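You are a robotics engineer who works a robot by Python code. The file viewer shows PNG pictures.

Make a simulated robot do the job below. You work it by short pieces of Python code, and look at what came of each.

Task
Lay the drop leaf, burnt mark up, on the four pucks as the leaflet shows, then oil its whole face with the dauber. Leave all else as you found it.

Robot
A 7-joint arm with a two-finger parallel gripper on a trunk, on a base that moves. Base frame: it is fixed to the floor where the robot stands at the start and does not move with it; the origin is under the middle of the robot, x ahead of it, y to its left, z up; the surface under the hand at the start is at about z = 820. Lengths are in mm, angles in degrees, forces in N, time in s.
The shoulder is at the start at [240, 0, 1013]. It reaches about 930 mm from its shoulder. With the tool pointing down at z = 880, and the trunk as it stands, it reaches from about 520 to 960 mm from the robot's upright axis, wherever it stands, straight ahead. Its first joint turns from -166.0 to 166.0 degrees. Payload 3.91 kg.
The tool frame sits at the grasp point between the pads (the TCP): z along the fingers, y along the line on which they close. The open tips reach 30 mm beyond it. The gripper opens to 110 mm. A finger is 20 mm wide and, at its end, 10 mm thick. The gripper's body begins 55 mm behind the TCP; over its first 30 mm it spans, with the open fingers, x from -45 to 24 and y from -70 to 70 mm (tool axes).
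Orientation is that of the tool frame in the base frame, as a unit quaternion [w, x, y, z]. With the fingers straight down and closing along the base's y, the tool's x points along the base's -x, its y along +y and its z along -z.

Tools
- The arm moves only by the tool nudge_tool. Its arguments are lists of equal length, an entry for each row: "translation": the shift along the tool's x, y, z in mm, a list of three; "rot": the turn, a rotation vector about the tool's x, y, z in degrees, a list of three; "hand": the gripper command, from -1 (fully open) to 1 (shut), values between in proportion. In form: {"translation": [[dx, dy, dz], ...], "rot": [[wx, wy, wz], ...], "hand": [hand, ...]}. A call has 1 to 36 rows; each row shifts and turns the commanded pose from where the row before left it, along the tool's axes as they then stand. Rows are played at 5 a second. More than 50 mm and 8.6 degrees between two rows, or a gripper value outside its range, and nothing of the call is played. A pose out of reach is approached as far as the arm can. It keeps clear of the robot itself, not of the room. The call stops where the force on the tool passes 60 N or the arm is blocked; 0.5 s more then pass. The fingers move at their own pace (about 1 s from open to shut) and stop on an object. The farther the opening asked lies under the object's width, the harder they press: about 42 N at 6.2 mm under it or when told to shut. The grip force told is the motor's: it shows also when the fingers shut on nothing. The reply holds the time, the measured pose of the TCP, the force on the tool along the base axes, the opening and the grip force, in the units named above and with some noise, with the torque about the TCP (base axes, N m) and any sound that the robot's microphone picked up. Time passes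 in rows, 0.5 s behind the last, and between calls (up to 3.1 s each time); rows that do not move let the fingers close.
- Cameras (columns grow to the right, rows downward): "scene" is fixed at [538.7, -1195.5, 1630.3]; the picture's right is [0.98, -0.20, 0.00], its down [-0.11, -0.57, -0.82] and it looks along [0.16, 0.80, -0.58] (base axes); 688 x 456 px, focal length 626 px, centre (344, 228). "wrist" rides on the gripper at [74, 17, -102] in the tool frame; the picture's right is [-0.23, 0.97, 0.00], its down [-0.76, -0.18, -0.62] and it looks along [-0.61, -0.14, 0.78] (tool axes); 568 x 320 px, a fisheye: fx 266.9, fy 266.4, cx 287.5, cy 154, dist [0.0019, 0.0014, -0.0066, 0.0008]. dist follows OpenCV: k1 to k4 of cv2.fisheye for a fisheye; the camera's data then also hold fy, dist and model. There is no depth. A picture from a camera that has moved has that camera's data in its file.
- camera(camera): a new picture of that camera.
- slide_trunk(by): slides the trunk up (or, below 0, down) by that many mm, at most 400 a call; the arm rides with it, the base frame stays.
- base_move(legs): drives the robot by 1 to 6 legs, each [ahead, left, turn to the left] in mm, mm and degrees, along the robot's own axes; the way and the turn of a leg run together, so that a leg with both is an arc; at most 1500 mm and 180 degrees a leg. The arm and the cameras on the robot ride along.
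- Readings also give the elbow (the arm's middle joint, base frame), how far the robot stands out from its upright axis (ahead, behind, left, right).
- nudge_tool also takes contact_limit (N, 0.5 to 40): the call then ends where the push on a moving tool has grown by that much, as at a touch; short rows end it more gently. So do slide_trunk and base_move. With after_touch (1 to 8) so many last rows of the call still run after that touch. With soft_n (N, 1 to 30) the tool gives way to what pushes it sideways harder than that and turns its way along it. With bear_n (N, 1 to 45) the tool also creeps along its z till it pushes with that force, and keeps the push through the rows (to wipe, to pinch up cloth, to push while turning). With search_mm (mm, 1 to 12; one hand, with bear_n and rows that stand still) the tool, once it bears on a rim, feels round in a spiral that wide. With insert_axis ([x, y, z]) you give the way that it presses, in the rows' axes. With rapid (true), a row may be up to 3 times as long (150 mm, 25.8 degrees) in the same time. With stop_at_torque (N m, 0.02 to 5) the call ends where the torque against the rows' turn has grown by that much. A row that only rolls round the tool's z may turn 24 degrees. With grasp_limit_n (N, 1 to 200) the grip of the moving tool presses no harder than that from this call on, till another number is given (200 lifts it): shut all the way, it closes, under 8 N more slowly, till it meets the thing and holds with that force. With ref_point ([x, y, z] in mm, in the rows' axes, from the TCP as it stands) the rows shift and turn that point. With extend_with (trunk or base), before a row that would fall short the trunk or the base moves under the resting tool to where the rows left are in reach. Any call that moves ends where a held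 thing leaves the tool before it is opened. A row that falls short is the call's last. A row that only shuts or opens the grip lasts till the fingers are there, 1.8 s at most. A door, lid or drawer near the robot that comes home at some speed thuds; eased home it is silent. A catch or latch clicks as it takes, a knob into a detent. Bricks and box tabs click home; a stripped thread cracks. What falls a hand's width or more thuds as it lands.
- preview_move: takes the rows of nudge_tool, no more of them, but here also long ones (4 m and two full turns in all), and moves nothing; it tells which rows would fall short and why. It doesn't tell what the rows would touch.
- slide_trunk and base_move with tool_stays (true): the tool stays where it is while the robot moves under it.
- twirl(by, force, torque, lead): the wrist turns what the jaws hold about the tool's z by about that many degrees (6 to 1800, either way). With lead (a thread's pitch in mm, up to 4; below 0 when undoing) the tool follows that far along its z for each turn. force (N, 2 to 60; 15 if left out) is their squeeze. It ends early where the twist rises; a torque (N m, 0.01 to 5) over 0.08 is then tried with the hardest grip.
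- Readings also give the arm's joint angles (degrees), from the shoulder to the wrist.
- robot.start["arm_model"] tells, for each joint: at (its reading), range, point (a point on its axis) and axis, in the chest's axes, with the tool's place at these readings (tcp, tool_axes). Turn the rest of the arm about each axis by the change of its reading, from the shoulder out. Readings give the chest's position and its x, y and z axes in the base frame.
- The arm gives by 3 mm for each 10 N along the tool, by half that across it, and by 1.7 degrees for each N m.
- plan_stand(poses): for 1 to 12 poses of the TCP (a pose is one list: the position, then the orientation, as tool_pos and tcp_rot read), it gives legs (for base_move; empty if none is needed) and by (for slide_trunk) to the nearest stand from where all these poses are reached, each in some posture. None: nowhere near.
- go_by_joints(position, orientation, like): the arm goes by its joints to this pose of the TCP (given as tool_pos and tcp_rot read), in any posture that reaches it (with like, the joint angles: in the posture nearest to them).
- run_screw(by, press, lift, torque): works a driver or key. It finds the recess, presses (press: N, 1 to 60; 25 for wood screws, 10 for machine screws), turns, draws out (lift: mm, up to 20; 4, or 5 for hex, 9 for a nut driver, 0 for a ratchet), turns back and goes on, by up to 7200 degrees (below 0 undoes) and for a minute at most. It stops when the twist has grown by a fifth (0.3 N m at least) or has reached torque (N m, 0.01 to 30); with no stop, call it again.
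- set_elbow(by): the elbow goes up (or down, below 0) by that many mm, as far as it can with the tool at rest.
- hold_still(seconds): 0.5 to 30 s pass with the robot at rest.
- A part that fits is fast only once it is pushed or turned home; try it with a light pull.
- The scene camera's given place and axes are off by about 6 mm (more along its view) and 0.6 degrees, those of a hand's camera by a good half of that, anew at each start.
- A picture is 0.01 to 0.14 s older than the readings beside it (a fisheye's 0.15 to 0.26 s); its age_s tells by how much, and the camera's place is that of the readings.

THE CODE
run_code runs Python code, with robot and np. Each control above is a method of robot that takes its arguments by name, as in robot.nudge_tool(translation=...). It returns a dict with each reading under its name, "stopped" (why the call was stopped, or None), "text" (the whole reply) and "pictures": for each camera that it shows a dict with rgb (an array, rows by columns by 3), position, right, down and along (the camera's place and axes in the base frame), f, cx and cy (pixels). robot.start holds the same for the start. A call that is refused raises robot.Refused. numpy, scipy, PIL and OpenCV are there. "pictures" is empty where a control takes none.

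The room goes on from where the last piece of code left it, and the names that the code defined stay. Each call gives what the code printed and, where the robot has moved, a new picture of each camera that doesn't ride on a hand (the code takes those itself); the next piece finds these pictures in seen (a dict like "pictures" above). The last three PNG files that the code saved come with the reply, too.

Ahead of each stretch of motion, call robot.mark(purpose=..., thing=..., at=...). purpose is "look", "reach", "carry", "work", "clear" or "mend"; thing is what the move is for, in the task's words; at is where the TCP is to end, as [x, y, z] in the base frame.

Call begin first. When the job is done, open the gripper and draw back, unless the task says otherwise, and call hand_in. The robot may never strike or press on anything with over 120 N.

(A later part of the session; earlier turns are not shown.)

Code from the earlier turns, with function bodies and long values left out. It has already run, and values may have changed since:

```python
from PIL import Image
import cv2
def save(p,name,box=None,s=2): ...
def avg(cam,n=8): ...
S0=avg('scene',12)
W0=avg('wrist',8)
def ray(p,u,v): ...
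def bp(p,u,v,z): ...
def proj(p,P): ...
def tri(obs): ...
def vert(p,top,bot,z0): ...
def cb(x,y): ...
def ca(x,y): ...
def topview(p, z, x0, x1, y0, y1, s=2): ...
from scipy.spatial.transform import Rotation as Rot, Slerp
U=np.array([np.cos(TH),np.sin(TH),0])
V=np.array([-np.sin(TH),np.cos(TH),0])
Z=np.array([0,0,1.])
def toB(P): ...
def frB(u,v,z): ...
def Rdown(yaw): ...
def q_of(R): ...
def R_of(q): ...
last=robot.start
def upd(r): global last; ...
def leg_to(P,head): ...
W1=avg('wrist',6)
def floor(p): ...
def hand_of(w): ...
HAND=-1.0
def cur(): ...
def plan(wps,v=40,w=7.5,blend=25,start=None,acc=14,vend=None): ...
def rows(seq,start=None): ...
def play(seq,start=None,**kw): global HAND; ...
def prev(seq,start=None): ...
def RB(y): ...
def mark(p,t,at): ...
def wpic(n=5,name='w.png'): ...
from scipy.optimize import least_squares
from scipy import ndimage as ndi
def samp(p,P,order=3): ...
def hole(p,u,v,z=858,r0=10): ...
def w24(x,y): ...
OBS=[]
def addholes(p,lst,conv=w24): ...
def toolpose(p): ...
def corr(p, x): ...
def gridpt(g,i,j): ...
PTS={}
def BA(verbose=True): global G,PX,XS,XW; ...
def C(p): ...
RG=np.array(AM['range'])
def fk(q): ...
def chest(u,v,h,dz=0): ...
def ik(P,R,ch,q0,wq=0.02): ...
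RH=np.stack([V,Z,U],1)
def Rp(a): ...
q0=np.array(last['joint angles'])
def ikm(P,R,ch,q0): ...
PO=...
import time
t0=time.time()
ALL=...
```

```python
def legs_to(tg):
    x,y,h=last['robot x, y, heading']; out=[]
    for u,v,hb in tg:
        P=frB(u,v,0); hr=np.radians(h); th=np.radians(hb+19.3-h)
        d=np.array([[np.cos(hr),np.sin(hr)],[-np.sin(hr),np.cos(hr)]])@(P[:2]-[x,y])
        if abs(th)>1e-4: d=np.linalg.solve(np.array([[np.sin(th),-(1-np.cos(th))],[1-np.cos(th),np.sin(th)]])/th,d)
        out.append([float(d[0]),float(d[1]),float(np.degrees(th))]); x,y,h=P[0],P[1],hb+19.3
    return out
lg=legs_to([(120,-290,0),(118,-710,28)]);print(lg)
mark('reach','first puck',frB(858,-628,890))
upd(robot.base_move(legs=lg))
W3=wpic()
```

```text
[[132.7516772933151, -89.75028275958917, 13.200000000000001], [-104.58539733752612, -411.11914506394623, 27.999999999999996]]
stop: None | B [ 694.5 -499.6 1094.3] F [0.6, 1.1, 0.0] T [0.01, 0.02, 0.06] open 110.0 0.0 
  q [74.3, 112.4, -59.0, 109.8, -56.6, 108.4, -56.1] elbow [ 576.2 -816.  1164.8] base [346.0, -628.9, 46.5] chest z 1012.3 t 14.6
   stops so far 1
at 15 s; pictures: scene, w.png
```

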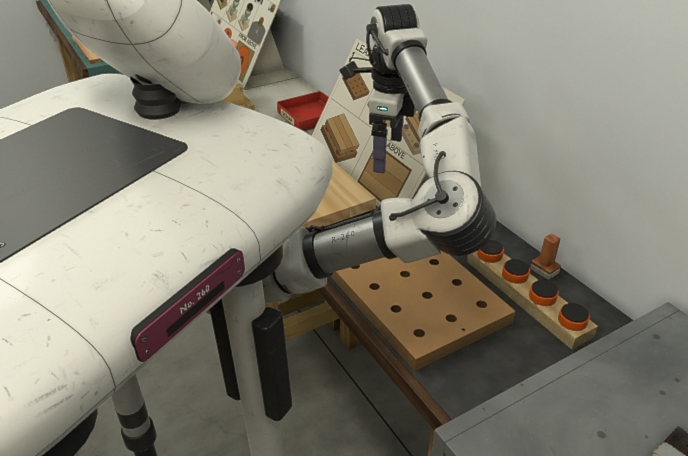

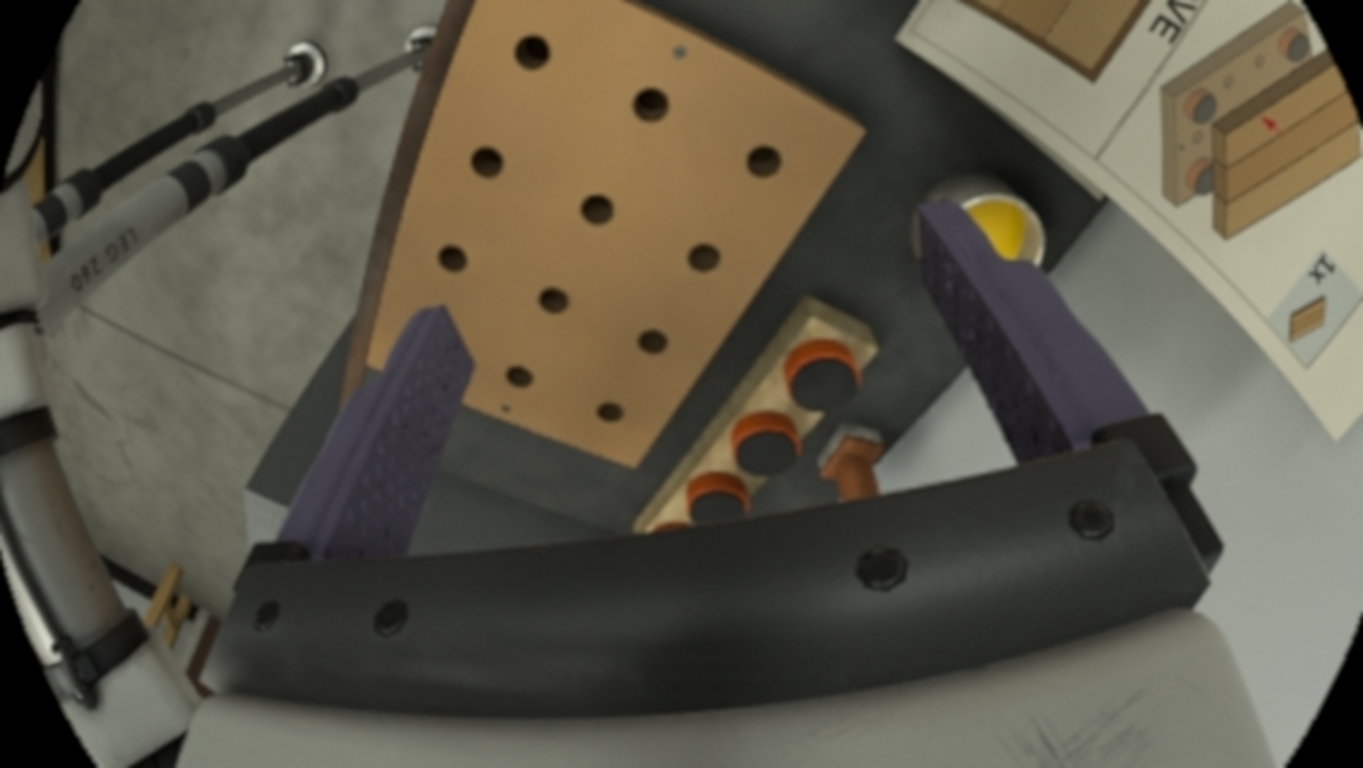

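```python
addholes(W3,{(0,0):(532,52),(1,0):(650,104),(2,0):(763,161),(0,1):(487,162),(1,1):(597,209),(2,1):(703,258),(0,2):(453,259),(1,2):(553,300),(2,2):(652,341),(1,3):(519,377),(2,3):(610,411)})
PTS['plBL'].append((W3,w24(865,130)));PTS['plBR']=[(S0,cb(511,762)),(W3,w24(637,467))]
PTS['plFR']=[(S0,(415.5,358.5)),(W0,w24(199,497)),(W1,w24(189,416)),(W3,w24(366,365))]
PTS['leaflet'].append((W3,w24(896,39))); del PTS['plBLbot']
BA()
from scipy.spatial import ConvexHull
ang=np.linspace(0,2*np.pi,60,endpoint=False);CIR=np.stack([np.cos(ang),np.sin(ang),0*ang],-1)
def sdf_hull(pts,px):
    e=ConvexHull(pts).equations; return (px@e[:,:2].T+e[:,2]).max(-1)
def cyl(p,c,r,z0,z1): return proj(p,np.r_[frB(c[0],c[1],z0)+r*CIR,frB(c[0],c[1],z1)+r*CIR])
def orange(p):
    a=np.asarray(p['rgb'],float); return np.clip(((a[...,0]-a[...,1])/(a[...,0]+a[...,1]+15)-0.12)/0.22,0,1)
def fitpucks(views,c0,sh0,fixshape=False):
    data=[]
    for p,ks in views:
        q=C(p);O=orange(p)
        for k in ks:
            pts=cyl(q,c0[k],sh0[0],sh0[2],sh0[4]);yy,xx=np.mgrid[:O.shape[0],:O.shape[1]]
            lo=pts.min(0)-10;hi=pts.max(0)+10;m=(xx>lo[0])&(xx<hi[0])&(yy>lo[1])&(yy<hi[1])
            px=np.stack([xx[m],yy[m]],-1).astype(float);o=O[m];keep=sdf_hull(pts,px)<6
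            for j in range(len(c0)):
                if j!=k: keep&=sdf_hull(cyl(q,c0[j],sh0[0],sh0[2],sh0[4]),px)>1.5
            if p.get('model')=='fisheye': keep&=px[:,1]<232-(px[:,0]-170)*0.135
            data.append((q,k,px[keep],o[keep]))
    n=len(c0)
    def f(x):
        c=x[:2*n].reshape(n,2);R,r,z0,z1,z2=x[2*n:];out=[]
        for q,k,px,o in data:
            a=np.clip(.5-sdf_hull(cyl(q,c[k],R,z0,z1),px)/1.5,0,1);b=np.clip(.5+sdf_hull(cyl(q,c[k],r,z1,z2),px)/1.5,0,1)
            out.append(a*b-o)
        out.append((x[2*n:]-sh0)*(50 if fixshape else .1));out.append((c-c0).ravel()*.01)
        return np.concatenate(out)
    s=least_squares(f,np.r_[np.ravel(c0),sh0],diff_step=None,x_scale=1.)
    return s.x[:2*n].reshape(n,2),s.x[2*n:],s.cost
PK=np.array([toB(bp(C(S0),*cb(*c),879))[:2] for c in [(370,372),(522,492),(688,622),(870,765)]]);print(PK)
SH=np.array([27,24.5,856,876,879.])
for it in range(2):
    PK,SH,c=fitpucks([(S0,[0,1,2,3]),(W3,[0,1,2])],PK,SH);print(PK,SH,c)
def over(p,curves,name,box=None,s=4):
    im=np.asarray(p['rgb']).astype(np.uint8);box=box or (0,0,im.shape[1],im.shape[0])
    im=cv2.resize(im[box[1]:box[3],box[0]:box[2]],None,fx=s,fy=s,interpolation=cv2.INTER_CUBIC)
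    for c in curves:
        uv=(proj(C(p),c)-box[:2]+.5)*s-.5; cv2.polylines(im,[np.round(uv*8).astype(np.int32)],True,(0,255,255),1,cv2.LINE_AA,3)
    Image.fromarray(im).save(name)
def pcurves(PK): return [frB(*c,z)+r*CIR for c in PK for r,z in [(SH[0],SH[2]),(SH[1],SH[4])]]
over(W3,pcurves(PK),'o.png',(250,110,400,235),8)
```

```text
(0, 0) [221.3  21.5] 9.2 0.08
(1, 0) [270.8  43.5] 9.3 0.12
(2, 0) [317.9  67.1] 9.3 0.12
(0, 1) [202.5  67.4] 9.2 0.12
(1, 1) [248.5  87. ] 9.2 0.1
(2, 1) [292.9 107.1] 9.3 0.12
(0, 2) [188.2 107.5] 9.1 0.12
(1, 2) [230.3 124.9] 9.1 0.14
(2, 2) [271.6 142. ] 9.2 0.14
(1, 3) [216.  156.6] 9.1 0.18
(2, 3) [253.8 171.4] 8.9 0.18
grid [ 684.19 -625.36  853.79   -0.28   70.13] [0.9  0.96 3.08 0.12 0.18] 
scene [  0.9    0.9  -13.31  -0.87   0.39   0.23] 
wrist [2.86 0.7  2.19 0.11 0.04 0.14] [0.74 1.89 2.4  0.09 0.09 0.1 ] rms 0.6624212540520554
leafFR [ 560.9 -372.7  879.2] [0.7 0.8 3.1]
leafBR [ 758.5 -374.5  879.4] [1.2 1.  3.2]
leafFL [560.5 -91.4 879.6] [0.9 0.9 3.4]
leafBL [759. -93. 880.] [1.4 1.2 3.4]
mark [ 601.8 -232.1  879.9] [0.8 0.8 3.2]
plFL [ 575.4 -475.7  850.6] [0.8 0.8 3.1]
plBL [ 795.2 -475.9  852.8] [1.1 1.  3.2]
leaflet [ 789.7 -422.5  827.5] [1.1 0.9 3.3]
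plBR [ 794.6 -775.6  851.7] [1.5 1.5 3.2]
plFR [ 574.  -774.7  853.1] [1.1 1.3 3.1]
[[ 859.3 -634.9]
 [ 858.6 -706.1]
 [ 858.2 -777.3]
 [ 857.7 -849. ]]
[[ 864.5 -628.4]
 [ 864.4 -700.6]
 [ 864.4 -772.8]
 [ 864.1 -845. ]] [ 23.7  22.6 852.3 873.4 880.6] 34.55475206390002
[[ 864.4 -628.4]
 [ 864.3 -700.7]
 [ 864.2 -772.9]
 [ 864.  -845.1]] [ 23.7  22.6 852.4 873.5 881.3] 30.832384372502517
at 15 s; pictures: o.png
```

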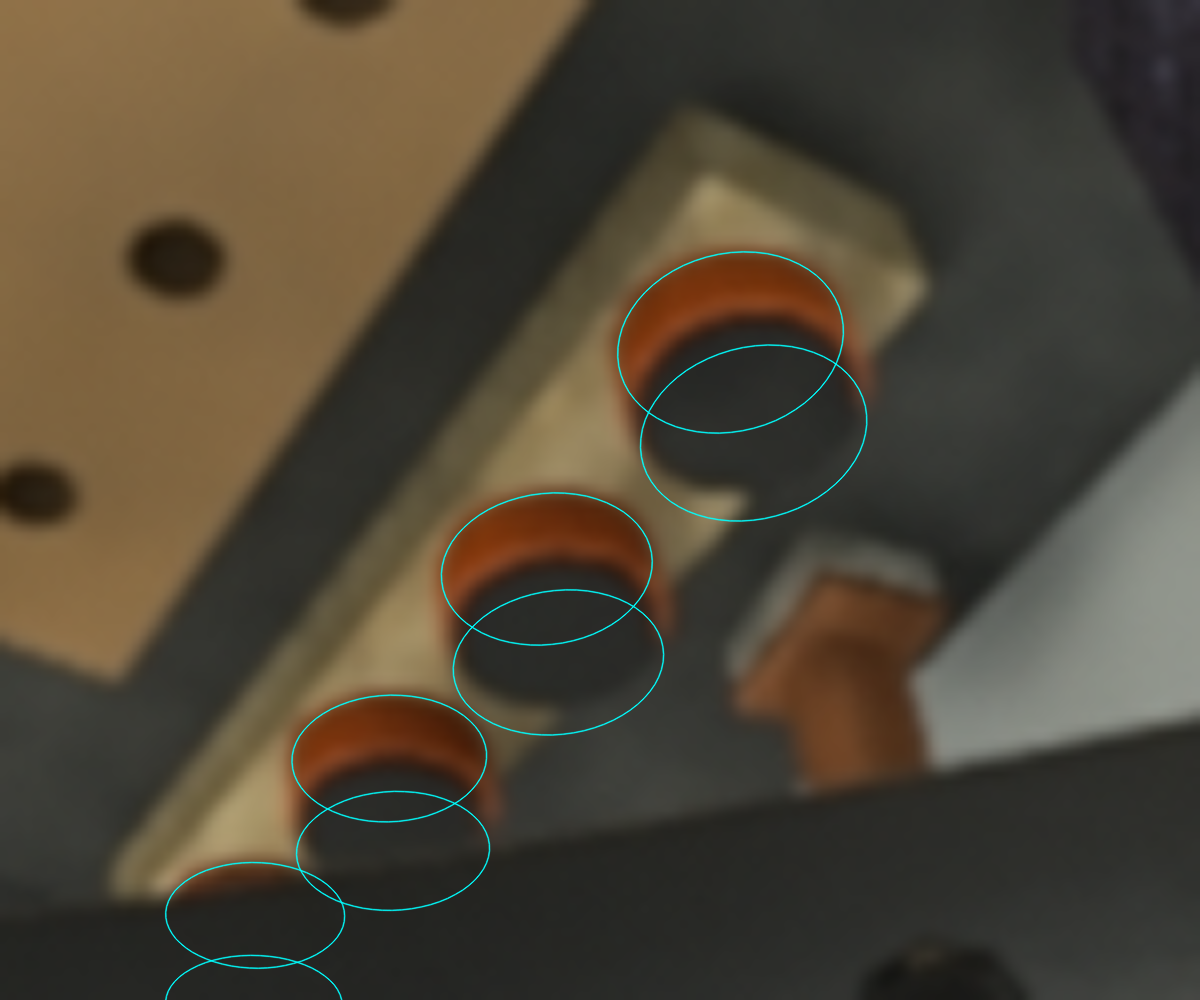

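```python
P,R=toolpose(W3)
for t in [(10,55,30),(-10,55,30),(10,-55,30),(-10,-55,30)]: print(t,(proj(C(W3),P+R@t)+.3)*2.4,(proj(W3,P+R@t)+.3)*2.4)
YP=-70
P=frB(*PK[0],930)
seq=plan([(frB(PK[0][0]-15,PK[0][1]+10,975),RB(YP),hand_of(78)),(P,None,None)],blend=40);prev(seq)
mark('reach','first puck',frB(*PK[0],888))
play(seq)
W4=wpic()
```

```text
(10, 55, 30) [910.  190.8] [919.7 196.4]
(-10, 55, 30) [914.4 266.6] [923.  270.5]
(10, -55, 30) [453.4 287.5] [467.7 289.3]
(-10, -55, 30) [484.9 350.9] [498.2 352. ]
9 every row is in reach
stop: None | B [ 864.6 -627.3  929.9] F [0.9, -0.1, -0.5] T [0.01, -0.02, -0.02] open 78.1 0.1 
  q [78.4, 101.6, -83.1, 93.4, -78.0, 96.1, -66.5] elbow [ 582.8 -850.9 1090.3] base [345.8, -628.6, 46.5] chest z 1013.2 t 16.7
   joints allow a turn about the tool's z of [170.0, -100.0]
   stops so far 1
at 17 s; pictures: scene, w.png
```

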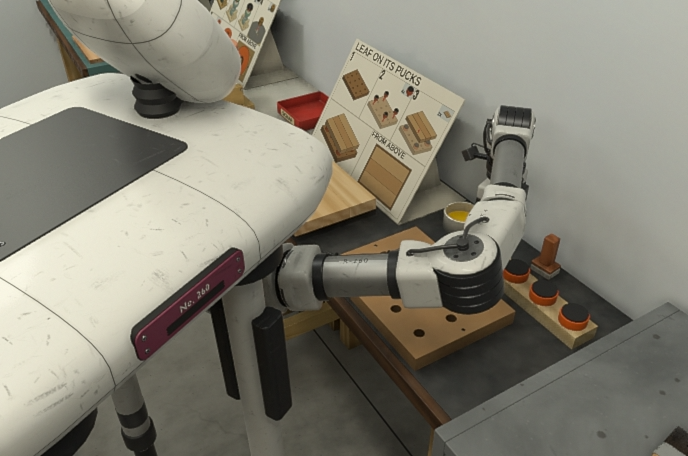

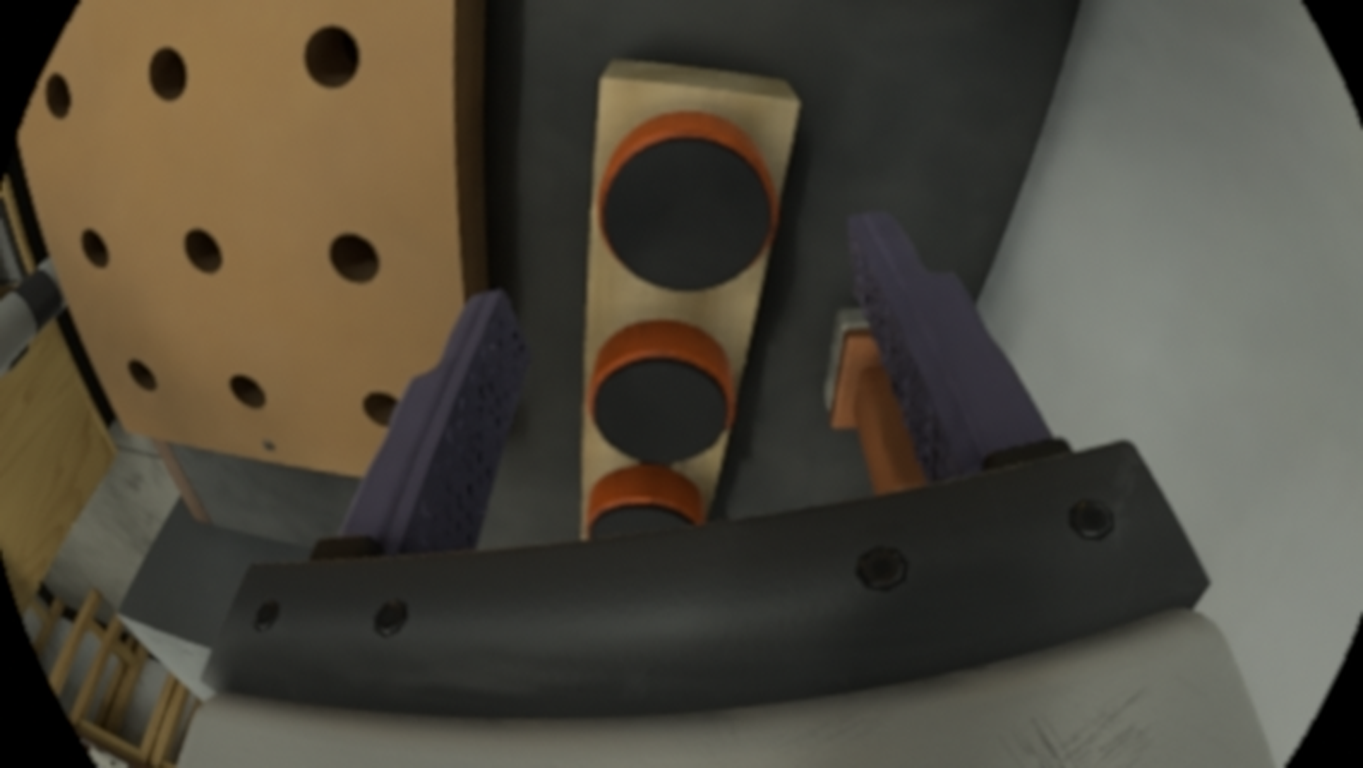

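```python
def hole(p,u,v,z=853.5,r0=10,ch=0,sign=1,lo=0.3,hi=1.9,sel=None):
    p=C(p);Cc=bp(p,u,v,z)
    for it in range(3):
        a=np.linspace(0,2*np.pi,48,endpoint=False); rr=np.arange(r0*lo,r0*hi,0.2)
        D=np.stack([np.cos(a),np.sin(a),0*a],-1)
        g=samp(p,Cc+D[:,None]*rr[None,:,None])[...,ch]*sign
        pts=[]
        for i in range(len(a)):
            d=ndi.gaussian_filter1d(g[i],3,order=1); j=np.argmax(d)
            if d[j]>0.8: pts.append(Cc+D[i]*rr[j])
        pts=np.array(pts)
        s=least_squares(lambda x:np.hypot(pts[:,0]-x[0],pts[:,1]-x[1])-x[2],[Cc[0],Cc[1],r0],loss='cauchy',f_scale=.4)
        Cc=np.array([s.x[0],s.x[1],z])
    return proj(p,Cc),s.x[2],np.std(s.fun)
addholes(W4,{(0,1):(57,96),(1,1):(168,73),(2,1):(331,57),(0,2):(94,248),(1,2):(202,250),(2,2):(354,258),(0,3):(142,375),(1,3):(247,391)})
BA()
for xy in [(688,212),(661,410)]:
    for z in (874,877,880):
        uv,r,e=hole(W4,*w24(*xy),z=z,r0=23,lo=.8,hi=1.2);print(z,toB(bp(C(W4),*uv,z)),r,e)
PK,SH,c=fitpucks([(S0,[0,1,2,3]),(W3,[0,1,2]),(W4,[0,1,2])],PK,np.array([25,23,853,874,877.]));print(PK,SH,c)
over(W4,pcurves(PK),'o.png',(220,15,350,235),5)
```

```text
(0, 1) [23.6 39.7] 9.3 0.21
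(1, 1) [69.3 30.6] 9.4 0.09
(2, 1) [137.5  23.5] 9.6 0.04
(0, 2) [ 39.  103.3] 9.1 0.2
(1, 2) [ 84.  104.4] 9.4 0.12
(2, 2) [147.  107.4] 9.5 0.1
(0, 3) [ 58.8 156.1] 9.1 0.28
(1, 3) [102.7 162.8] 9.3 0.16
grid [ 685.18 -625.61  851.76   -0.2    70.27] [0.67 0.67 3.07 0.09 0.1 ] 
scene [  2.58   2.36 -14.6   -0.86   0.34   0.2 ] 
wrist [3.34 1.26 2.63 0.27 0.09 0.05] [0.71 1.93 2.45 0.07 0.06 0.08] rms 0.6976642836625143
leafFR [ 561.3 -372.7  877.6] [0.7 0.7 3.1]
leafBR [ 759.4 -374.1  877.5] [1.  0.9 3.2]
leafFL [560.7 -90.8 877.9] [0.9 0.9 3.4]
leafBL [759.6 -92.1 878.3] [1.4 1.2 3.4]
mark [ 602.2 -231.6  878.3] [0.8 0.8 3.2]
plFL [ 575.9 -475.9  848.8] [0.7 0.8 3.1]
plBL [ 796.4 -475.6  850.8] [0.9 0.8 3.2]
leaflet [ 790.9 -422.   825.4] [1.  0.8 3.3]
plBR [ 796.1 -776.   849.6] [1.1 1.1 3.2]
plFR [ 574.9 -775.5  851.2] [0.9 1.  3.1]
874 [ 866.1 -626.1  874. ] 22.5355629855073 0.2307730296054867
877 [ 865.9 -624.7  877. ] 22.102056681489863 0.22623655721373662
880 [ 865.8 -623.3  880. ] 21.672860832833337 0.21658097705289567
874 [ 866.1 -695.7  874. ] 22.89793886432132 0.8142715098406991
877 [ 865.9 -693.   877. ] 22.4599513753072 0.7779414593902232
880 [ 865.8 -690.2  880. ] 22.019638428318352 0.777701272498573
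[[ 866.4 -627.9]
 [ 866.2 -699.6]
 [ 866.  -771.7]
 [ 866.8 -844.9]] [ 24.1  22.8 850.1 869.8 875.9] 130.93479310933893
at 17 s; pictures: o.png
```

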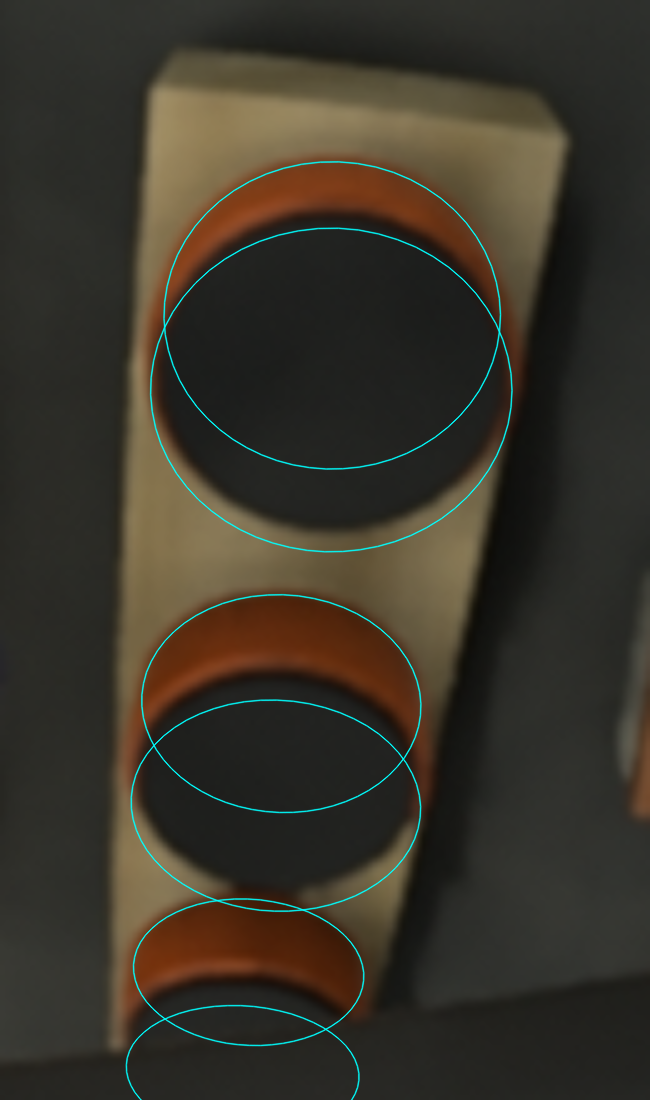

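```python
PK=np.array([[866.3,-627.8],[866.2,-699.7],[866.0,-771.7],[865.9,-843.7]])
ZG=883.5
P=frB(*PK[0],ZG)
seq=plan([(P,RB(YP),None)],acc=10)+[(P,RB(YP),hand_of(40))]
play(seq)
W5=wpic()
```

```text
stop: None | B [ 865.4 -629.1  884.4] F [-0.4, -0.6, 0.1] T [-0.02, 0.04, 0.0] open 48.0 33.6 
  q [78.5, 98.3, -86.6, 94.7, -81.2, 92.7, -65.9] elbow [ 586.2 -852.  1064.9] base [345.8, -628.6, 46.5] chest z 1013.2 t 18.7
   joints allow a turn about the tool's z of [240.0, -100.0]
   stops so far 1
at 19 s; pictures: scene, w.png
```

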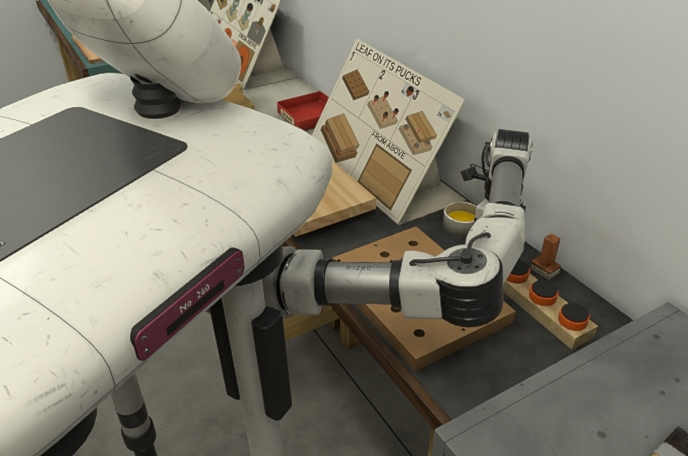

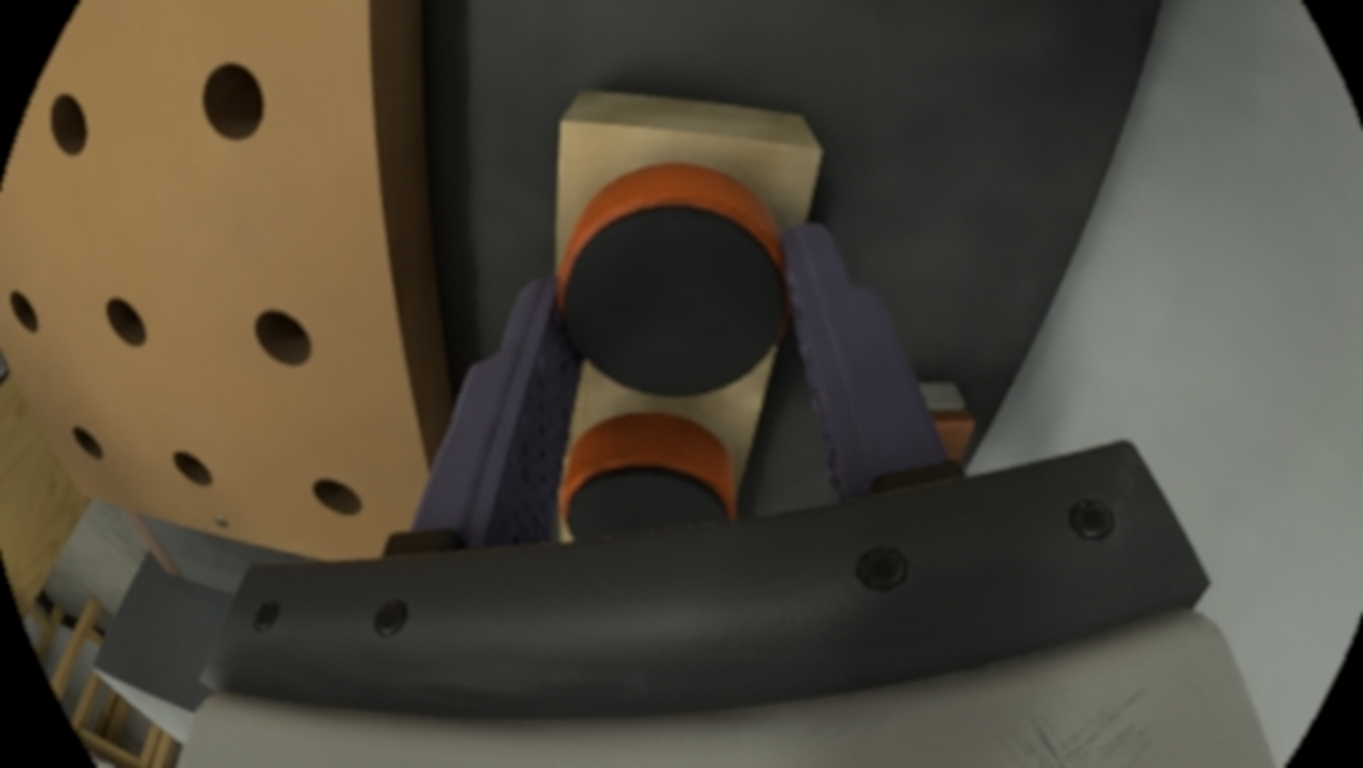

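```python
addholes(W5,{(1,1):(69,124),(2,1):(233,101),(0,2):(24,311),(1,2):(126,322),(2,2):(283,337),(0,3):(87,442),(1,3):(193,468),(2,3):(337,497)})
BA()
def locate(p):
    # camera pose refined on the plate's holes in that picture
    ob=[(i,j,uv) for q,i,j,uv in OBS if q is p]
    f=lambda x:np.r_[np.concatenate([(proj(corr(C(p),x),gridpt(G,i,j))-uv)/.2 for i,j,uv in ob]),x/[.7,.7,.7,.12,.12,.12]]
    s=least_squares(f,np.zeros(6),loss='soft_l1');q=corr(C(p),s.x);print('cam shift',toB(q['position']-C(p)['position']),s.x[3:]*10,'(0.1deg)');return q
def camR(q): return np.stack([q['right'],q['down'],q['along']],1)
q4,q5=locate(W4),locate(W5)
for z in (868,870,872,874):
    o=[]
    for p,q,xy in [(W4,q4,(688,212)),(W5,q5,(675,300)),(W4,q4,(661,410))]:
        uv,r,e=hole(p,*w24(*xy),z=z,r0=23,lo=.8,hi=1.2);o.append((toB(bp(q,*uv,z))[:2],round(r,2)))
    print(z,o)
Pg,Rg=cur()
H=gridpt(G,0,0);print(toB(H))
mark('carry','first puck',[H[0],H[1],ZG+1])
seq=plan([(Pg+[0,0,52],None,None),(np.r_[H[:2],ZG+52],RB(YP),None),(np.r_[H[:2],ZG+36],None,None)],blend=20,acc=10,v=45)
play(seq)
W6=wpic()
```

```text
(1, 1) [27.9 51.8] 9.6 0.1
(2, 1) [96.3 42.2] 9.8 0.07
(0, 2) [  9.5 129.5] 9.2 0.3
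(1, 2) [ 51.9 134. ] 9.5 0.16
(2, 2) [117.3 140.7] 9.6 0.09
(0, 3) [ 36.2 184.1] 9.0 0.44
(1, 3) [ 79.7 195. ] 9.3 0.24
(2, 3) [140.1 206.9] 9.5 0.16
grid [ 685.49 -625.04  852.18   -0.12   70.2 ] [0.63 0.62 3.03 0.08 0.09] 
scene [  3.55   1.97 -13.34  -0.86   0.29   0.14] 
wrist [ 3.18  1.07  2.51  0.25  0.15 -0.  ] [0.68 1.91 2.43 0.05 0.05 0.07] rms 0.6880379566539743
leafFR [ 561.4 -372.5  877.9] [0.7 0.7 3.1]
leafBR [ 759.4 -373.7  877.9] [1.  0.9 3.2]
leafFL [560.5 -90.8 878.1] [0.9 0.9 3.4]
leafBL [759.3 -91.9 878.6] [1.3 1.1 3.4]
mark [ 602.1 -231.5  878.5] [0.8 0.7 3.2]
plFL [ 576.1 -475.6  849.1] [0.7 0.8 3.1]
plBL [ 796.4 -475.   851.3] [0.9 0.8 3.2]
leaflet [ 790.9 -421.5  825.9] [1.  0.8 3.3]
plBR [ 796.5 -775.1  850. ] [1.  1.1 3.2]
plFR [ 575.5 -774.9  851.5] [0.8 0.9 3.1]
cam shift [0.2 0.4 1.2] [-0.5  0.2 -0.3] (0.1deg)
cam shift [-0.3 -0.3 -0.3] [-0.4  0.1  0.2] (0.1deg)
868 [(array([ 866.7, -628.9]), np.float64(23.42)), (array([ 867. , -629.5]), np.float64(24.2)), (array([ 866.7, -701.9]), np.float64(23.79))]
870 [(array([ 866.6, -628. ]), np.float64(23.13)), (array([ 866.9, -628.2]), np.float64(23.79)), (array([ 866.7, -700. ]), np.float64(23.51))]
872 [(array([ 866.5, -627.1]), np.float64(22.84)), (array([ 866.8, -626.9]), np.float64(23.38)), (array([ 866.6, -698.2]), np.float64(23.22))]
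874 [(array([ 866.4, -626.2]), np.float64(22.54)), (array([ 866.7, -625.6]), np.float64(22.96)), (array([ 866.5, -696.4]), np.float64(22.91))]
[ 615.5 -519.6  852.2]
stop: None | B [ 614.8 -519.5  918.2] F [0.0, -1.3, -1.1] T [0.0, -0.03, -0.03] open 48.0 34.0 
  q [85.7, 105.3, -73.3, 139.9, -67.3, 88.7, -26.4] elbow [ 541.8 -875.7 1119.2] base [345.8, -628.6, 46.5] chest z 1013.2 t 21.6
   joints allow a turn about the tool's z of [40.0, -150.0]
   stops so far 1
at 22 s; pictures: scene, w.png
```

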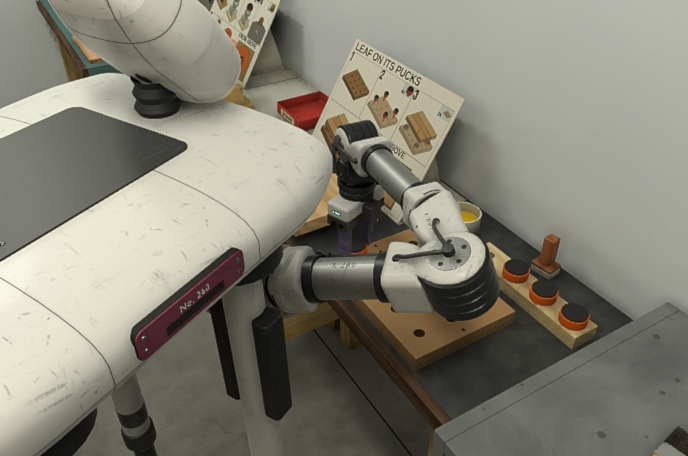

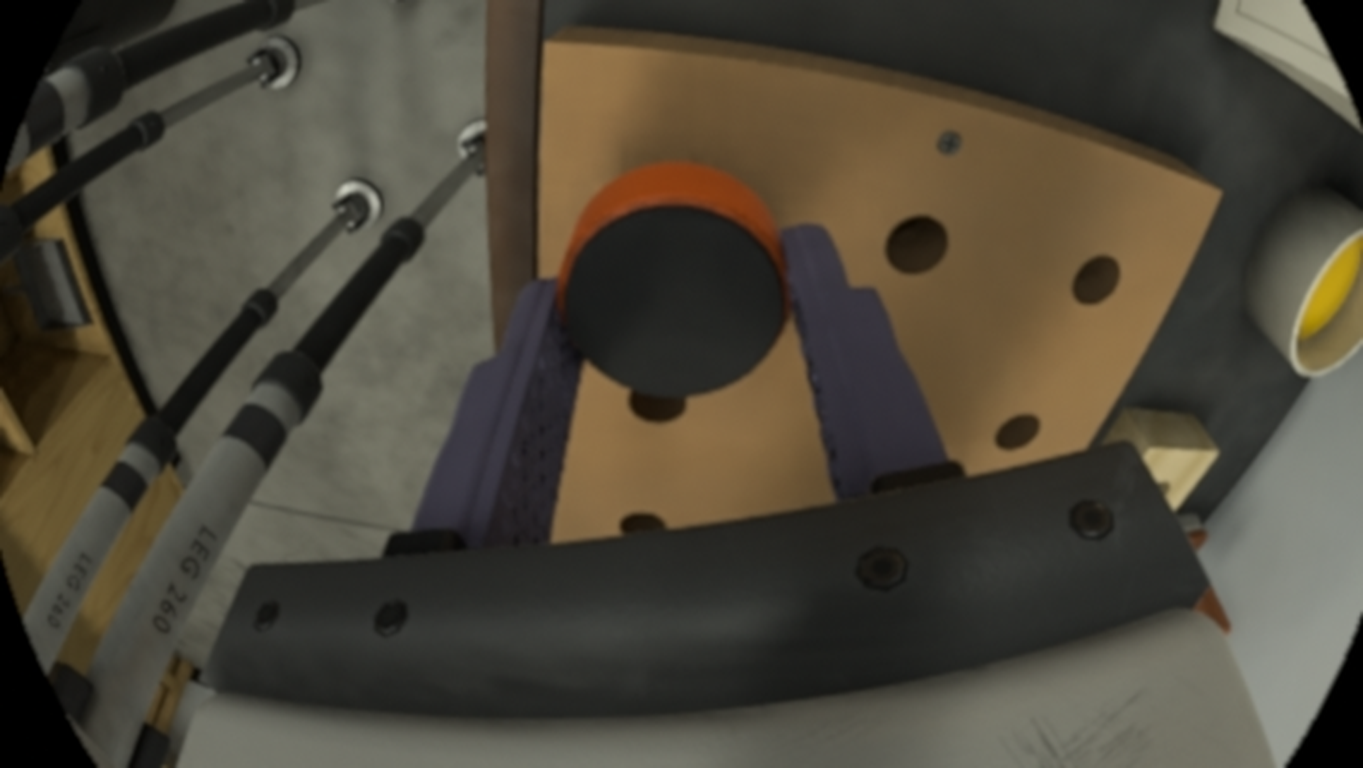

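```python
addholes(W6,{(1,0):(916,244),(2,0):(1096,280),(2,1):(1017,431)})
def incam(p,q,xy=(675,300),z=870.3):
    uv,r,e=hole(p,*w24(*xy),z=z,r0=23.5,lo=.8,hi=1.2);X=bp(q,*uv,z);print('puck px',uv,'r',round(r,2));return camR(q).T@(X-q['position'])
pc=incam(W5,q5)
q6=locate(W6);X=q6['position']+camR(q6)@pc; pc6=incam(W6,q6,z=X[2]);X=q6['position']+camR(q6)@pc6
ax=camR(q6)@camR(q5).T@(-Z); tip=X+ax*40
d=gridpt(G,0,0)-tip;print(toB(X),toB(tip),toB(d))
```

```text
(1, 0) [381.7 102. ] 9.8 0.09
(2, 0) [456.6 116.5] 9.7 0.12
(2, 1) [423.7 179.8] 9.6 0.15
puck px [280.6 128.8] r 23.7
cam shift [-0.8  1.  -1.1] [ 0.2 -0.4 -0.5] (0.1deg)
puck px [280.4 128.7] r 23.86
[ 614.4 -518.6  904.6] [ 614.3 -518.5  864.6] [  1.2  -1.1 -12.4]
at 22 s; pictures: none, as the robot has not moved
```

```python
def lower(dxy,zend,lim=8,step=5):
    P,R=cur();T=P+dxy;n=int(np.ceil((P[2]-zend)/step))
    seq=[(np.r_[T[:2],z],R,HAND) for z in np.linspace(P[2]-2,zend,n+1)]
    return play(seq,contact_limit=lim)
lower(frB(1.1,-0.9,0),882.5)
W7=wpic()
```

```text
stop: stopped in row 6: the force on the tool changed by as much as was asked; the commanded pose now lies on the row's line, as far along as the tool got | B [ 615.9 -520.   904.1] F [-1.9, 0.3, -0.3] T [-0.03, 0.0, 0.01] open 48.0 34.0 
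  q [85.6, 104.5, -75.7, 140.5, -69.6, 87.6, -26.3] elbow [ 544.9 -876.3 1110.4] base [345.8, -628.6, 46.5] chest z 1013.2 t 23.3
   joints allow a turn about the tool's z of [50.0, -150.0]
   stops so far 1
   stopped in row 6 the force on the tool changed by as much as was asked; the commanded pose now lies on the row's line, as far along as the tool got
at 23 s; pictures: scene, w.png
```

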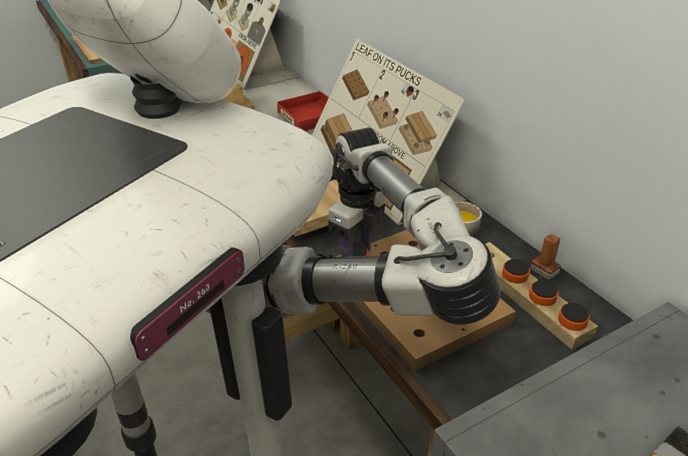

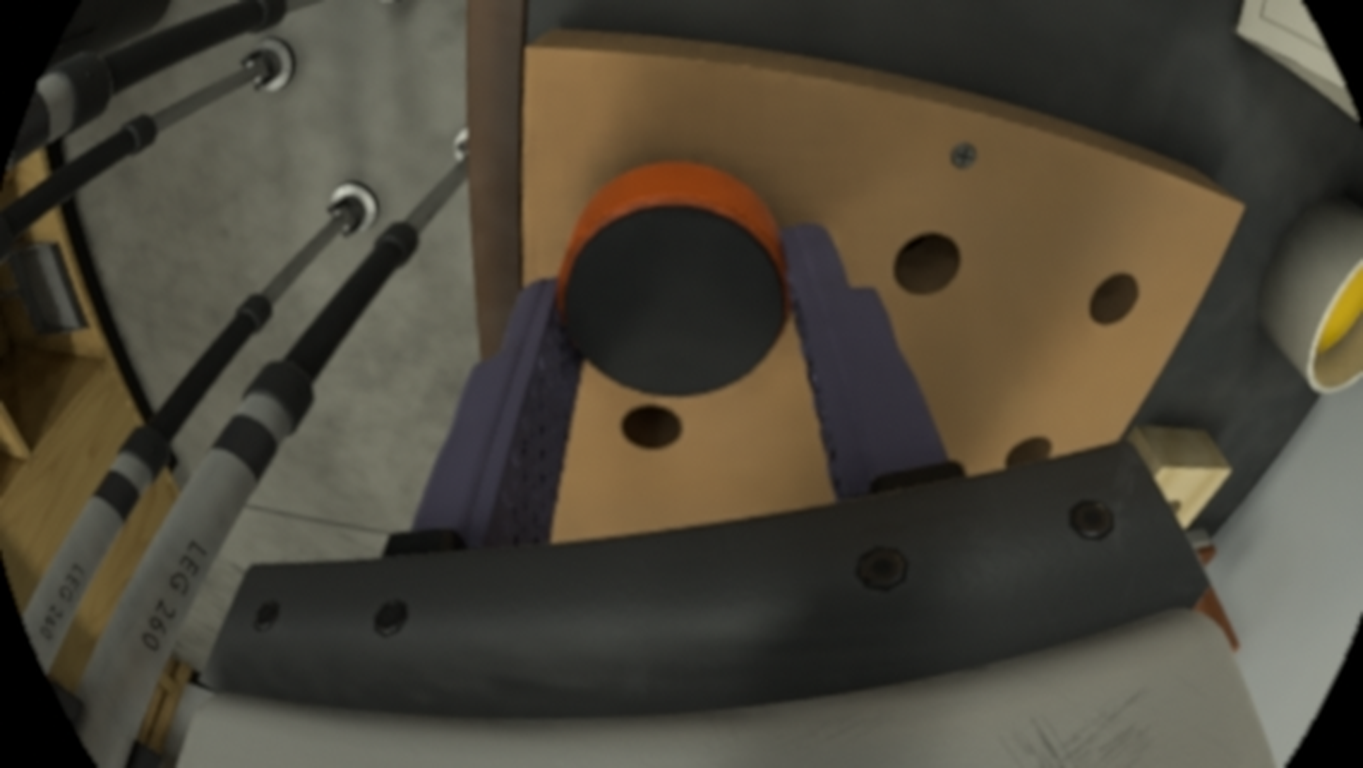

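```python
addholes(W7,{(1,0):(927,263),(2,0):(1113,298),(0,1):(651,427)})
q7=locate(W7);X=q7['position']+camR(q7)@pc; pc7=incam(W7,q7,z=X[2]);X=q7['position']+camR(q7)@pc7
ax=camR(q7)@camR(q5).T@(-Z); tip=X+ax*40
d=gridpt(G,0,0)-tip;print(toB(X),toB(tip),toB(d))
for p,q in [(W6,q6),(W7,q7),(W5,q5),(W4,q4)]:
    print([((i,j),toB(bp(q,*uv,G[2])-gridpt(G,i,j))[:2]) for pp,i,j,uv in OBS if pp is p])
im=np.concatenate([np.asarray(p['rgb'])[55:180,215:350] for p in (W5,W7)],1);save(im,'o.png',s=5)
print(last['text'])
```

```text
(1, 0) [386.  109.9] 9.8 0.11
(2, 0) [463.9 124.4] 9.6 0.1
(0, 1) [271.  177.8] 9.6 0.07
cam shift [ 0.2 -0.4 -0.4] [-0.2  0.3  0.1] (0.1deg)
puck px [280.3 128.8] r 23.72
[ 616.2 -519.7  890.2] [ 616.1 -519.6  850.2] [-0.6  0.   2. ]
[((1, 0), array([ 0. , -0.1])), ((2, 0), array([0.2, 0. ])), ((2, 1), array([-0.2, -0. ]))]
[((1, 0), array([ 0.1, -0.1])), ((2, 0), array([-0. ,  0.1])), ((0, 1), array([-0.1, -0. ]))]
[((1, 1), array([-0.1, -0.1])), ((2, 1), array([0., 0.])), ((0, 2), array([-0.2, -0. ])), ((1, 2), array([-0.1, -0.1])), ((2, 2), array([-0., -0.])), ((0, 3), array([0.2, 0.1])), ((1, 3), array([-0.1, -0.1])), ((2, 3), array([-0., -0.]))]
[((0, 1), array([-0. , -0.2])), ((1, 1), array([-0., -0.])), ((2, 1), array([ 0. , -0.1])), ((0, 2), array([-0.1, -0.1])), ((1, 2), array([-0., -0.])), ((2, 2), array([0., 0.])), ((0, 3), array([-0.2,  0. ])), ((1, 3), array([-0. ,  0.1]))]
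time_s: 23.3
tool_pos: [753.1, -287.2, 904.1]
tcp_rot: [-0.002, 0.429, 0.903, -0.001]
force: [-1.9, 0.3, -0.3]
ft_torque: [-0.03, 0.0, 0.01]
opening: 48.0
finger_force: 34.0
joint angles: [85.6, 104.5, -75.7, 140.5, -69.6, 87.6, -26.3]
elbow: [803.9, -647.0, 1110.4]
joints allow a turn about the tool's z of: [50.0, -150.0]
trunk travel left (down, up): [-528.0, 154.0]
robot x, y, heading: [345.8, -628.6, 46.5]
stands out: [586.0, 340.0, 340.0, 416.0]
chest position: [443.7, -526.5, 1013.2]
chest axes: [[0.687, 0.7267, 0.0], [-0.7267, 0.687, 0.0], [0.0, 0.0, 1.0]]
stops so far: 1
stopped in row 6: the force on the tool changed by as much as was asked; the commanded pose now lies on the row's line, as far along as the tool got
at 23 s; pictures: o.png
```

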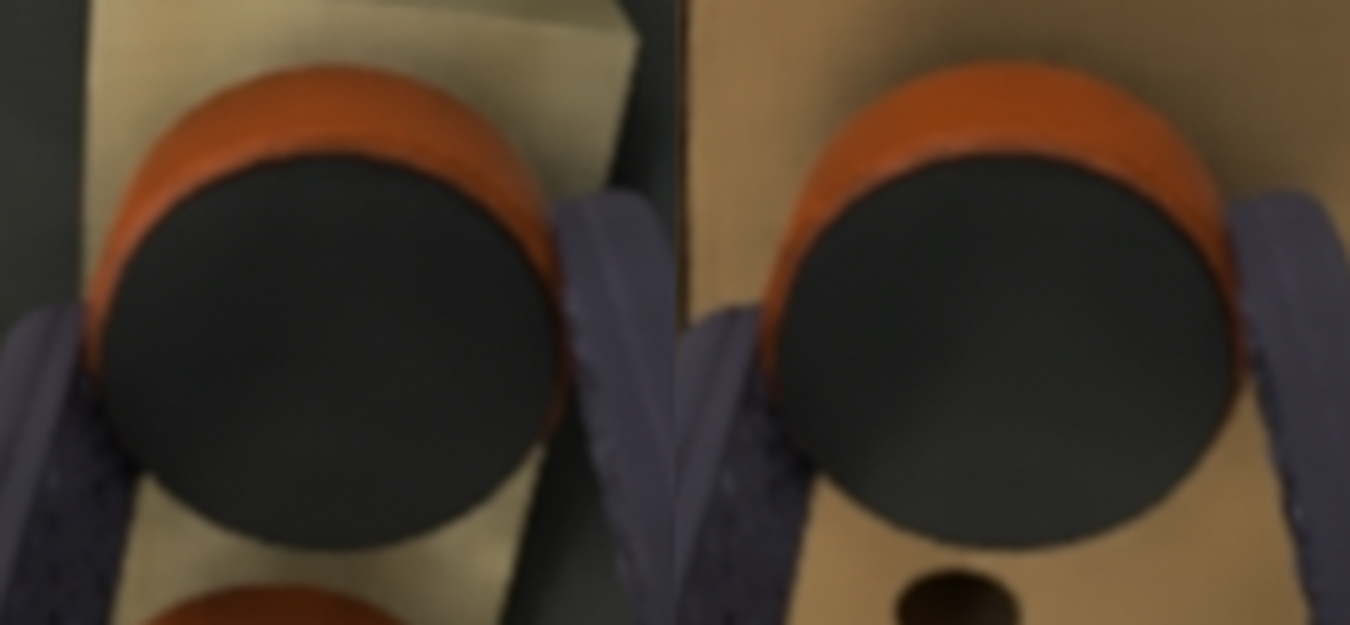

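```python
q3=locate(W3)
for ob in [[(q3,w24(812,317)),(q4,w24(600,78)),(q5,w24(560,121)),(q6,w24(1147,447)),(q7,w24(1166,468))],[(q3,w24(878,348)),(q4,w24(801,102)),(q5,w24(823,151)),(q6,w24(1218,452)),(q7,w24(1230,470))]]:
    X,e=tri([(q,*uv) for q,uv in ob]);print(toB(X),e)
# lower edge of the orange body against the rack
def lowedge(p,q,c,z):
    a=np.asarray(p['rgb'],float);pp=dict(q);pp['rgb']=a
    Cc=frB(*c,z);dirc=q['position']-Cc;a0=np.arctan2(dirc[1],dirc[0])
    an=a0+np.radians(np.linspace(-62,62,41));rr=np.arange(22.5,31,.1);D=np.stack([np.cos(an),np.sin(an),0*an],-1)
    g=samp(pp,Cc+D[:,None]*rr[None,:,None]);g=g[...,1]+g[...,2]
    pts=np.array([Cc+D[i]*rr[np.argmax(ndi.gaussian_filter1d(g[i],4,order=1))] for i in range(len(an))]);pts=toB(pts)
    s=least_squares(lambda x:np.hypot(pts[:,0]-x[0],pts[:,1]-x[1])-x[2],[*c,25],loss='soft_l1',f_scale=.2)
    s2=least_squares(lambda x:np.hypot(pts[:,0]-x[0],pts[:,1]-x[1])-24.8,[*c],loss='soft_l1',f_scale=.2)
    return s.x,s2.x
for z in (850,852,854): print(z,lowedge(W4,q4,PK[0],z),lowedge(W5,q5,PK[0],z),lowedge(W4,q4,PK[1],z),lowedge(W5,q5,PK[1],z))
```

```text
cam shift [0.2 0.5 0. ] [-0.2  0.6  0.8] (0.1deg)
[ 838.6 -595.7  850.2] [array([-0.2, -0.1]), array([ 0.4, -0.3]), array([ 0. , -0.1]), array([1.3, 0.3]), array([-1.3, -0. ])]
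[ 895.3 -596.3  849. ] [array([-0.3,  0.5]), array([-0.3,  0.4]), array([-0.6,  0.2]), array([ 0.1, -0.5]), array([ 0.5, -0.5])]
850 (array([ 866.6, -627.1,   24.3]), array([ 866.7, -627.7])) (array([ 866.8, -627.6,   24.8]), array([ 866.8, -627.6])) (array([ 866.5, -700. ,   24.7]), array([ 866.5, -700.1])) (array([ 866.7, -700.3,   24.8]), array([ 866.7, -700.2]))
852 (array([ 866.5, -626.3,   24. ]), array([ 866.7, -627.2])) (array([ 866.6, -626.4,   24.2]), array([ 866.8, -627. ])) (array([ 866.4, -698.4,   24.5]), array([ 866.4, -698.8])) (array([ 866.7, -698. ,   24.4]), array([ 866.7, -698.5]))
854 (array([ 866.3, -625.5,   23.7]), array([ 866.6, -626.7])) (array([ 866.5, -625.2,   23.8]), array([ 866.8, -626.3])) (array([ 866.3, -696.8,   24.2]), array([ 866.3, -697.5])) (array([ 866.6, -695.7,   23.9]), array([ 866.6, -696.8]))
at 23 s; pictures: none, as the robot has not moved
```

```python
P,R=cur();T=P+frB(-0.6,-0.9,0)
seq=[(np.r_[T[:2],z],R,HAND) for z in [P[2],P[2]-2,P[2]-6,894,890,886,883]]
r=play(seq,contact_limit=10)
if r['tool_pos'][2]>888:
    r=upd(robot.nudge_tool(translation=[[0,0,0]]*3,rot=[[0,0,0]]*3,hand=[HAND]*3,bear_n=12,search_mm=3));print(r['text'])
W8=wpic()
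```

```text
stop: stopped in row 7: the force on the tool changed by as much as was asked; the commanded pose now lies on the row's line, as far along as the tool got | B [ 615.5 -518.9  886.5] F [-0.4, -0.5, 0.7] T [0.04, -0.01, 0.01] open 48.0 34.0 
  q [85.5, 103.6, -78.7, 141.5, -72.6, 86.2, -25.8] elbow [ 544.3 -875.  1103.3] base [345.8, -628.6, 46.5] chest z 1013.1 t 25.6
   joints allow a turn about the tool's z of [60.0, -150.0]
   stops so far 1
   stopped in row 7 the force on the tool changed by as much as was asked; the commanded pose now lies on the row's line, as far along as the tool got
at 26 s; pictures: scene, w.png
```

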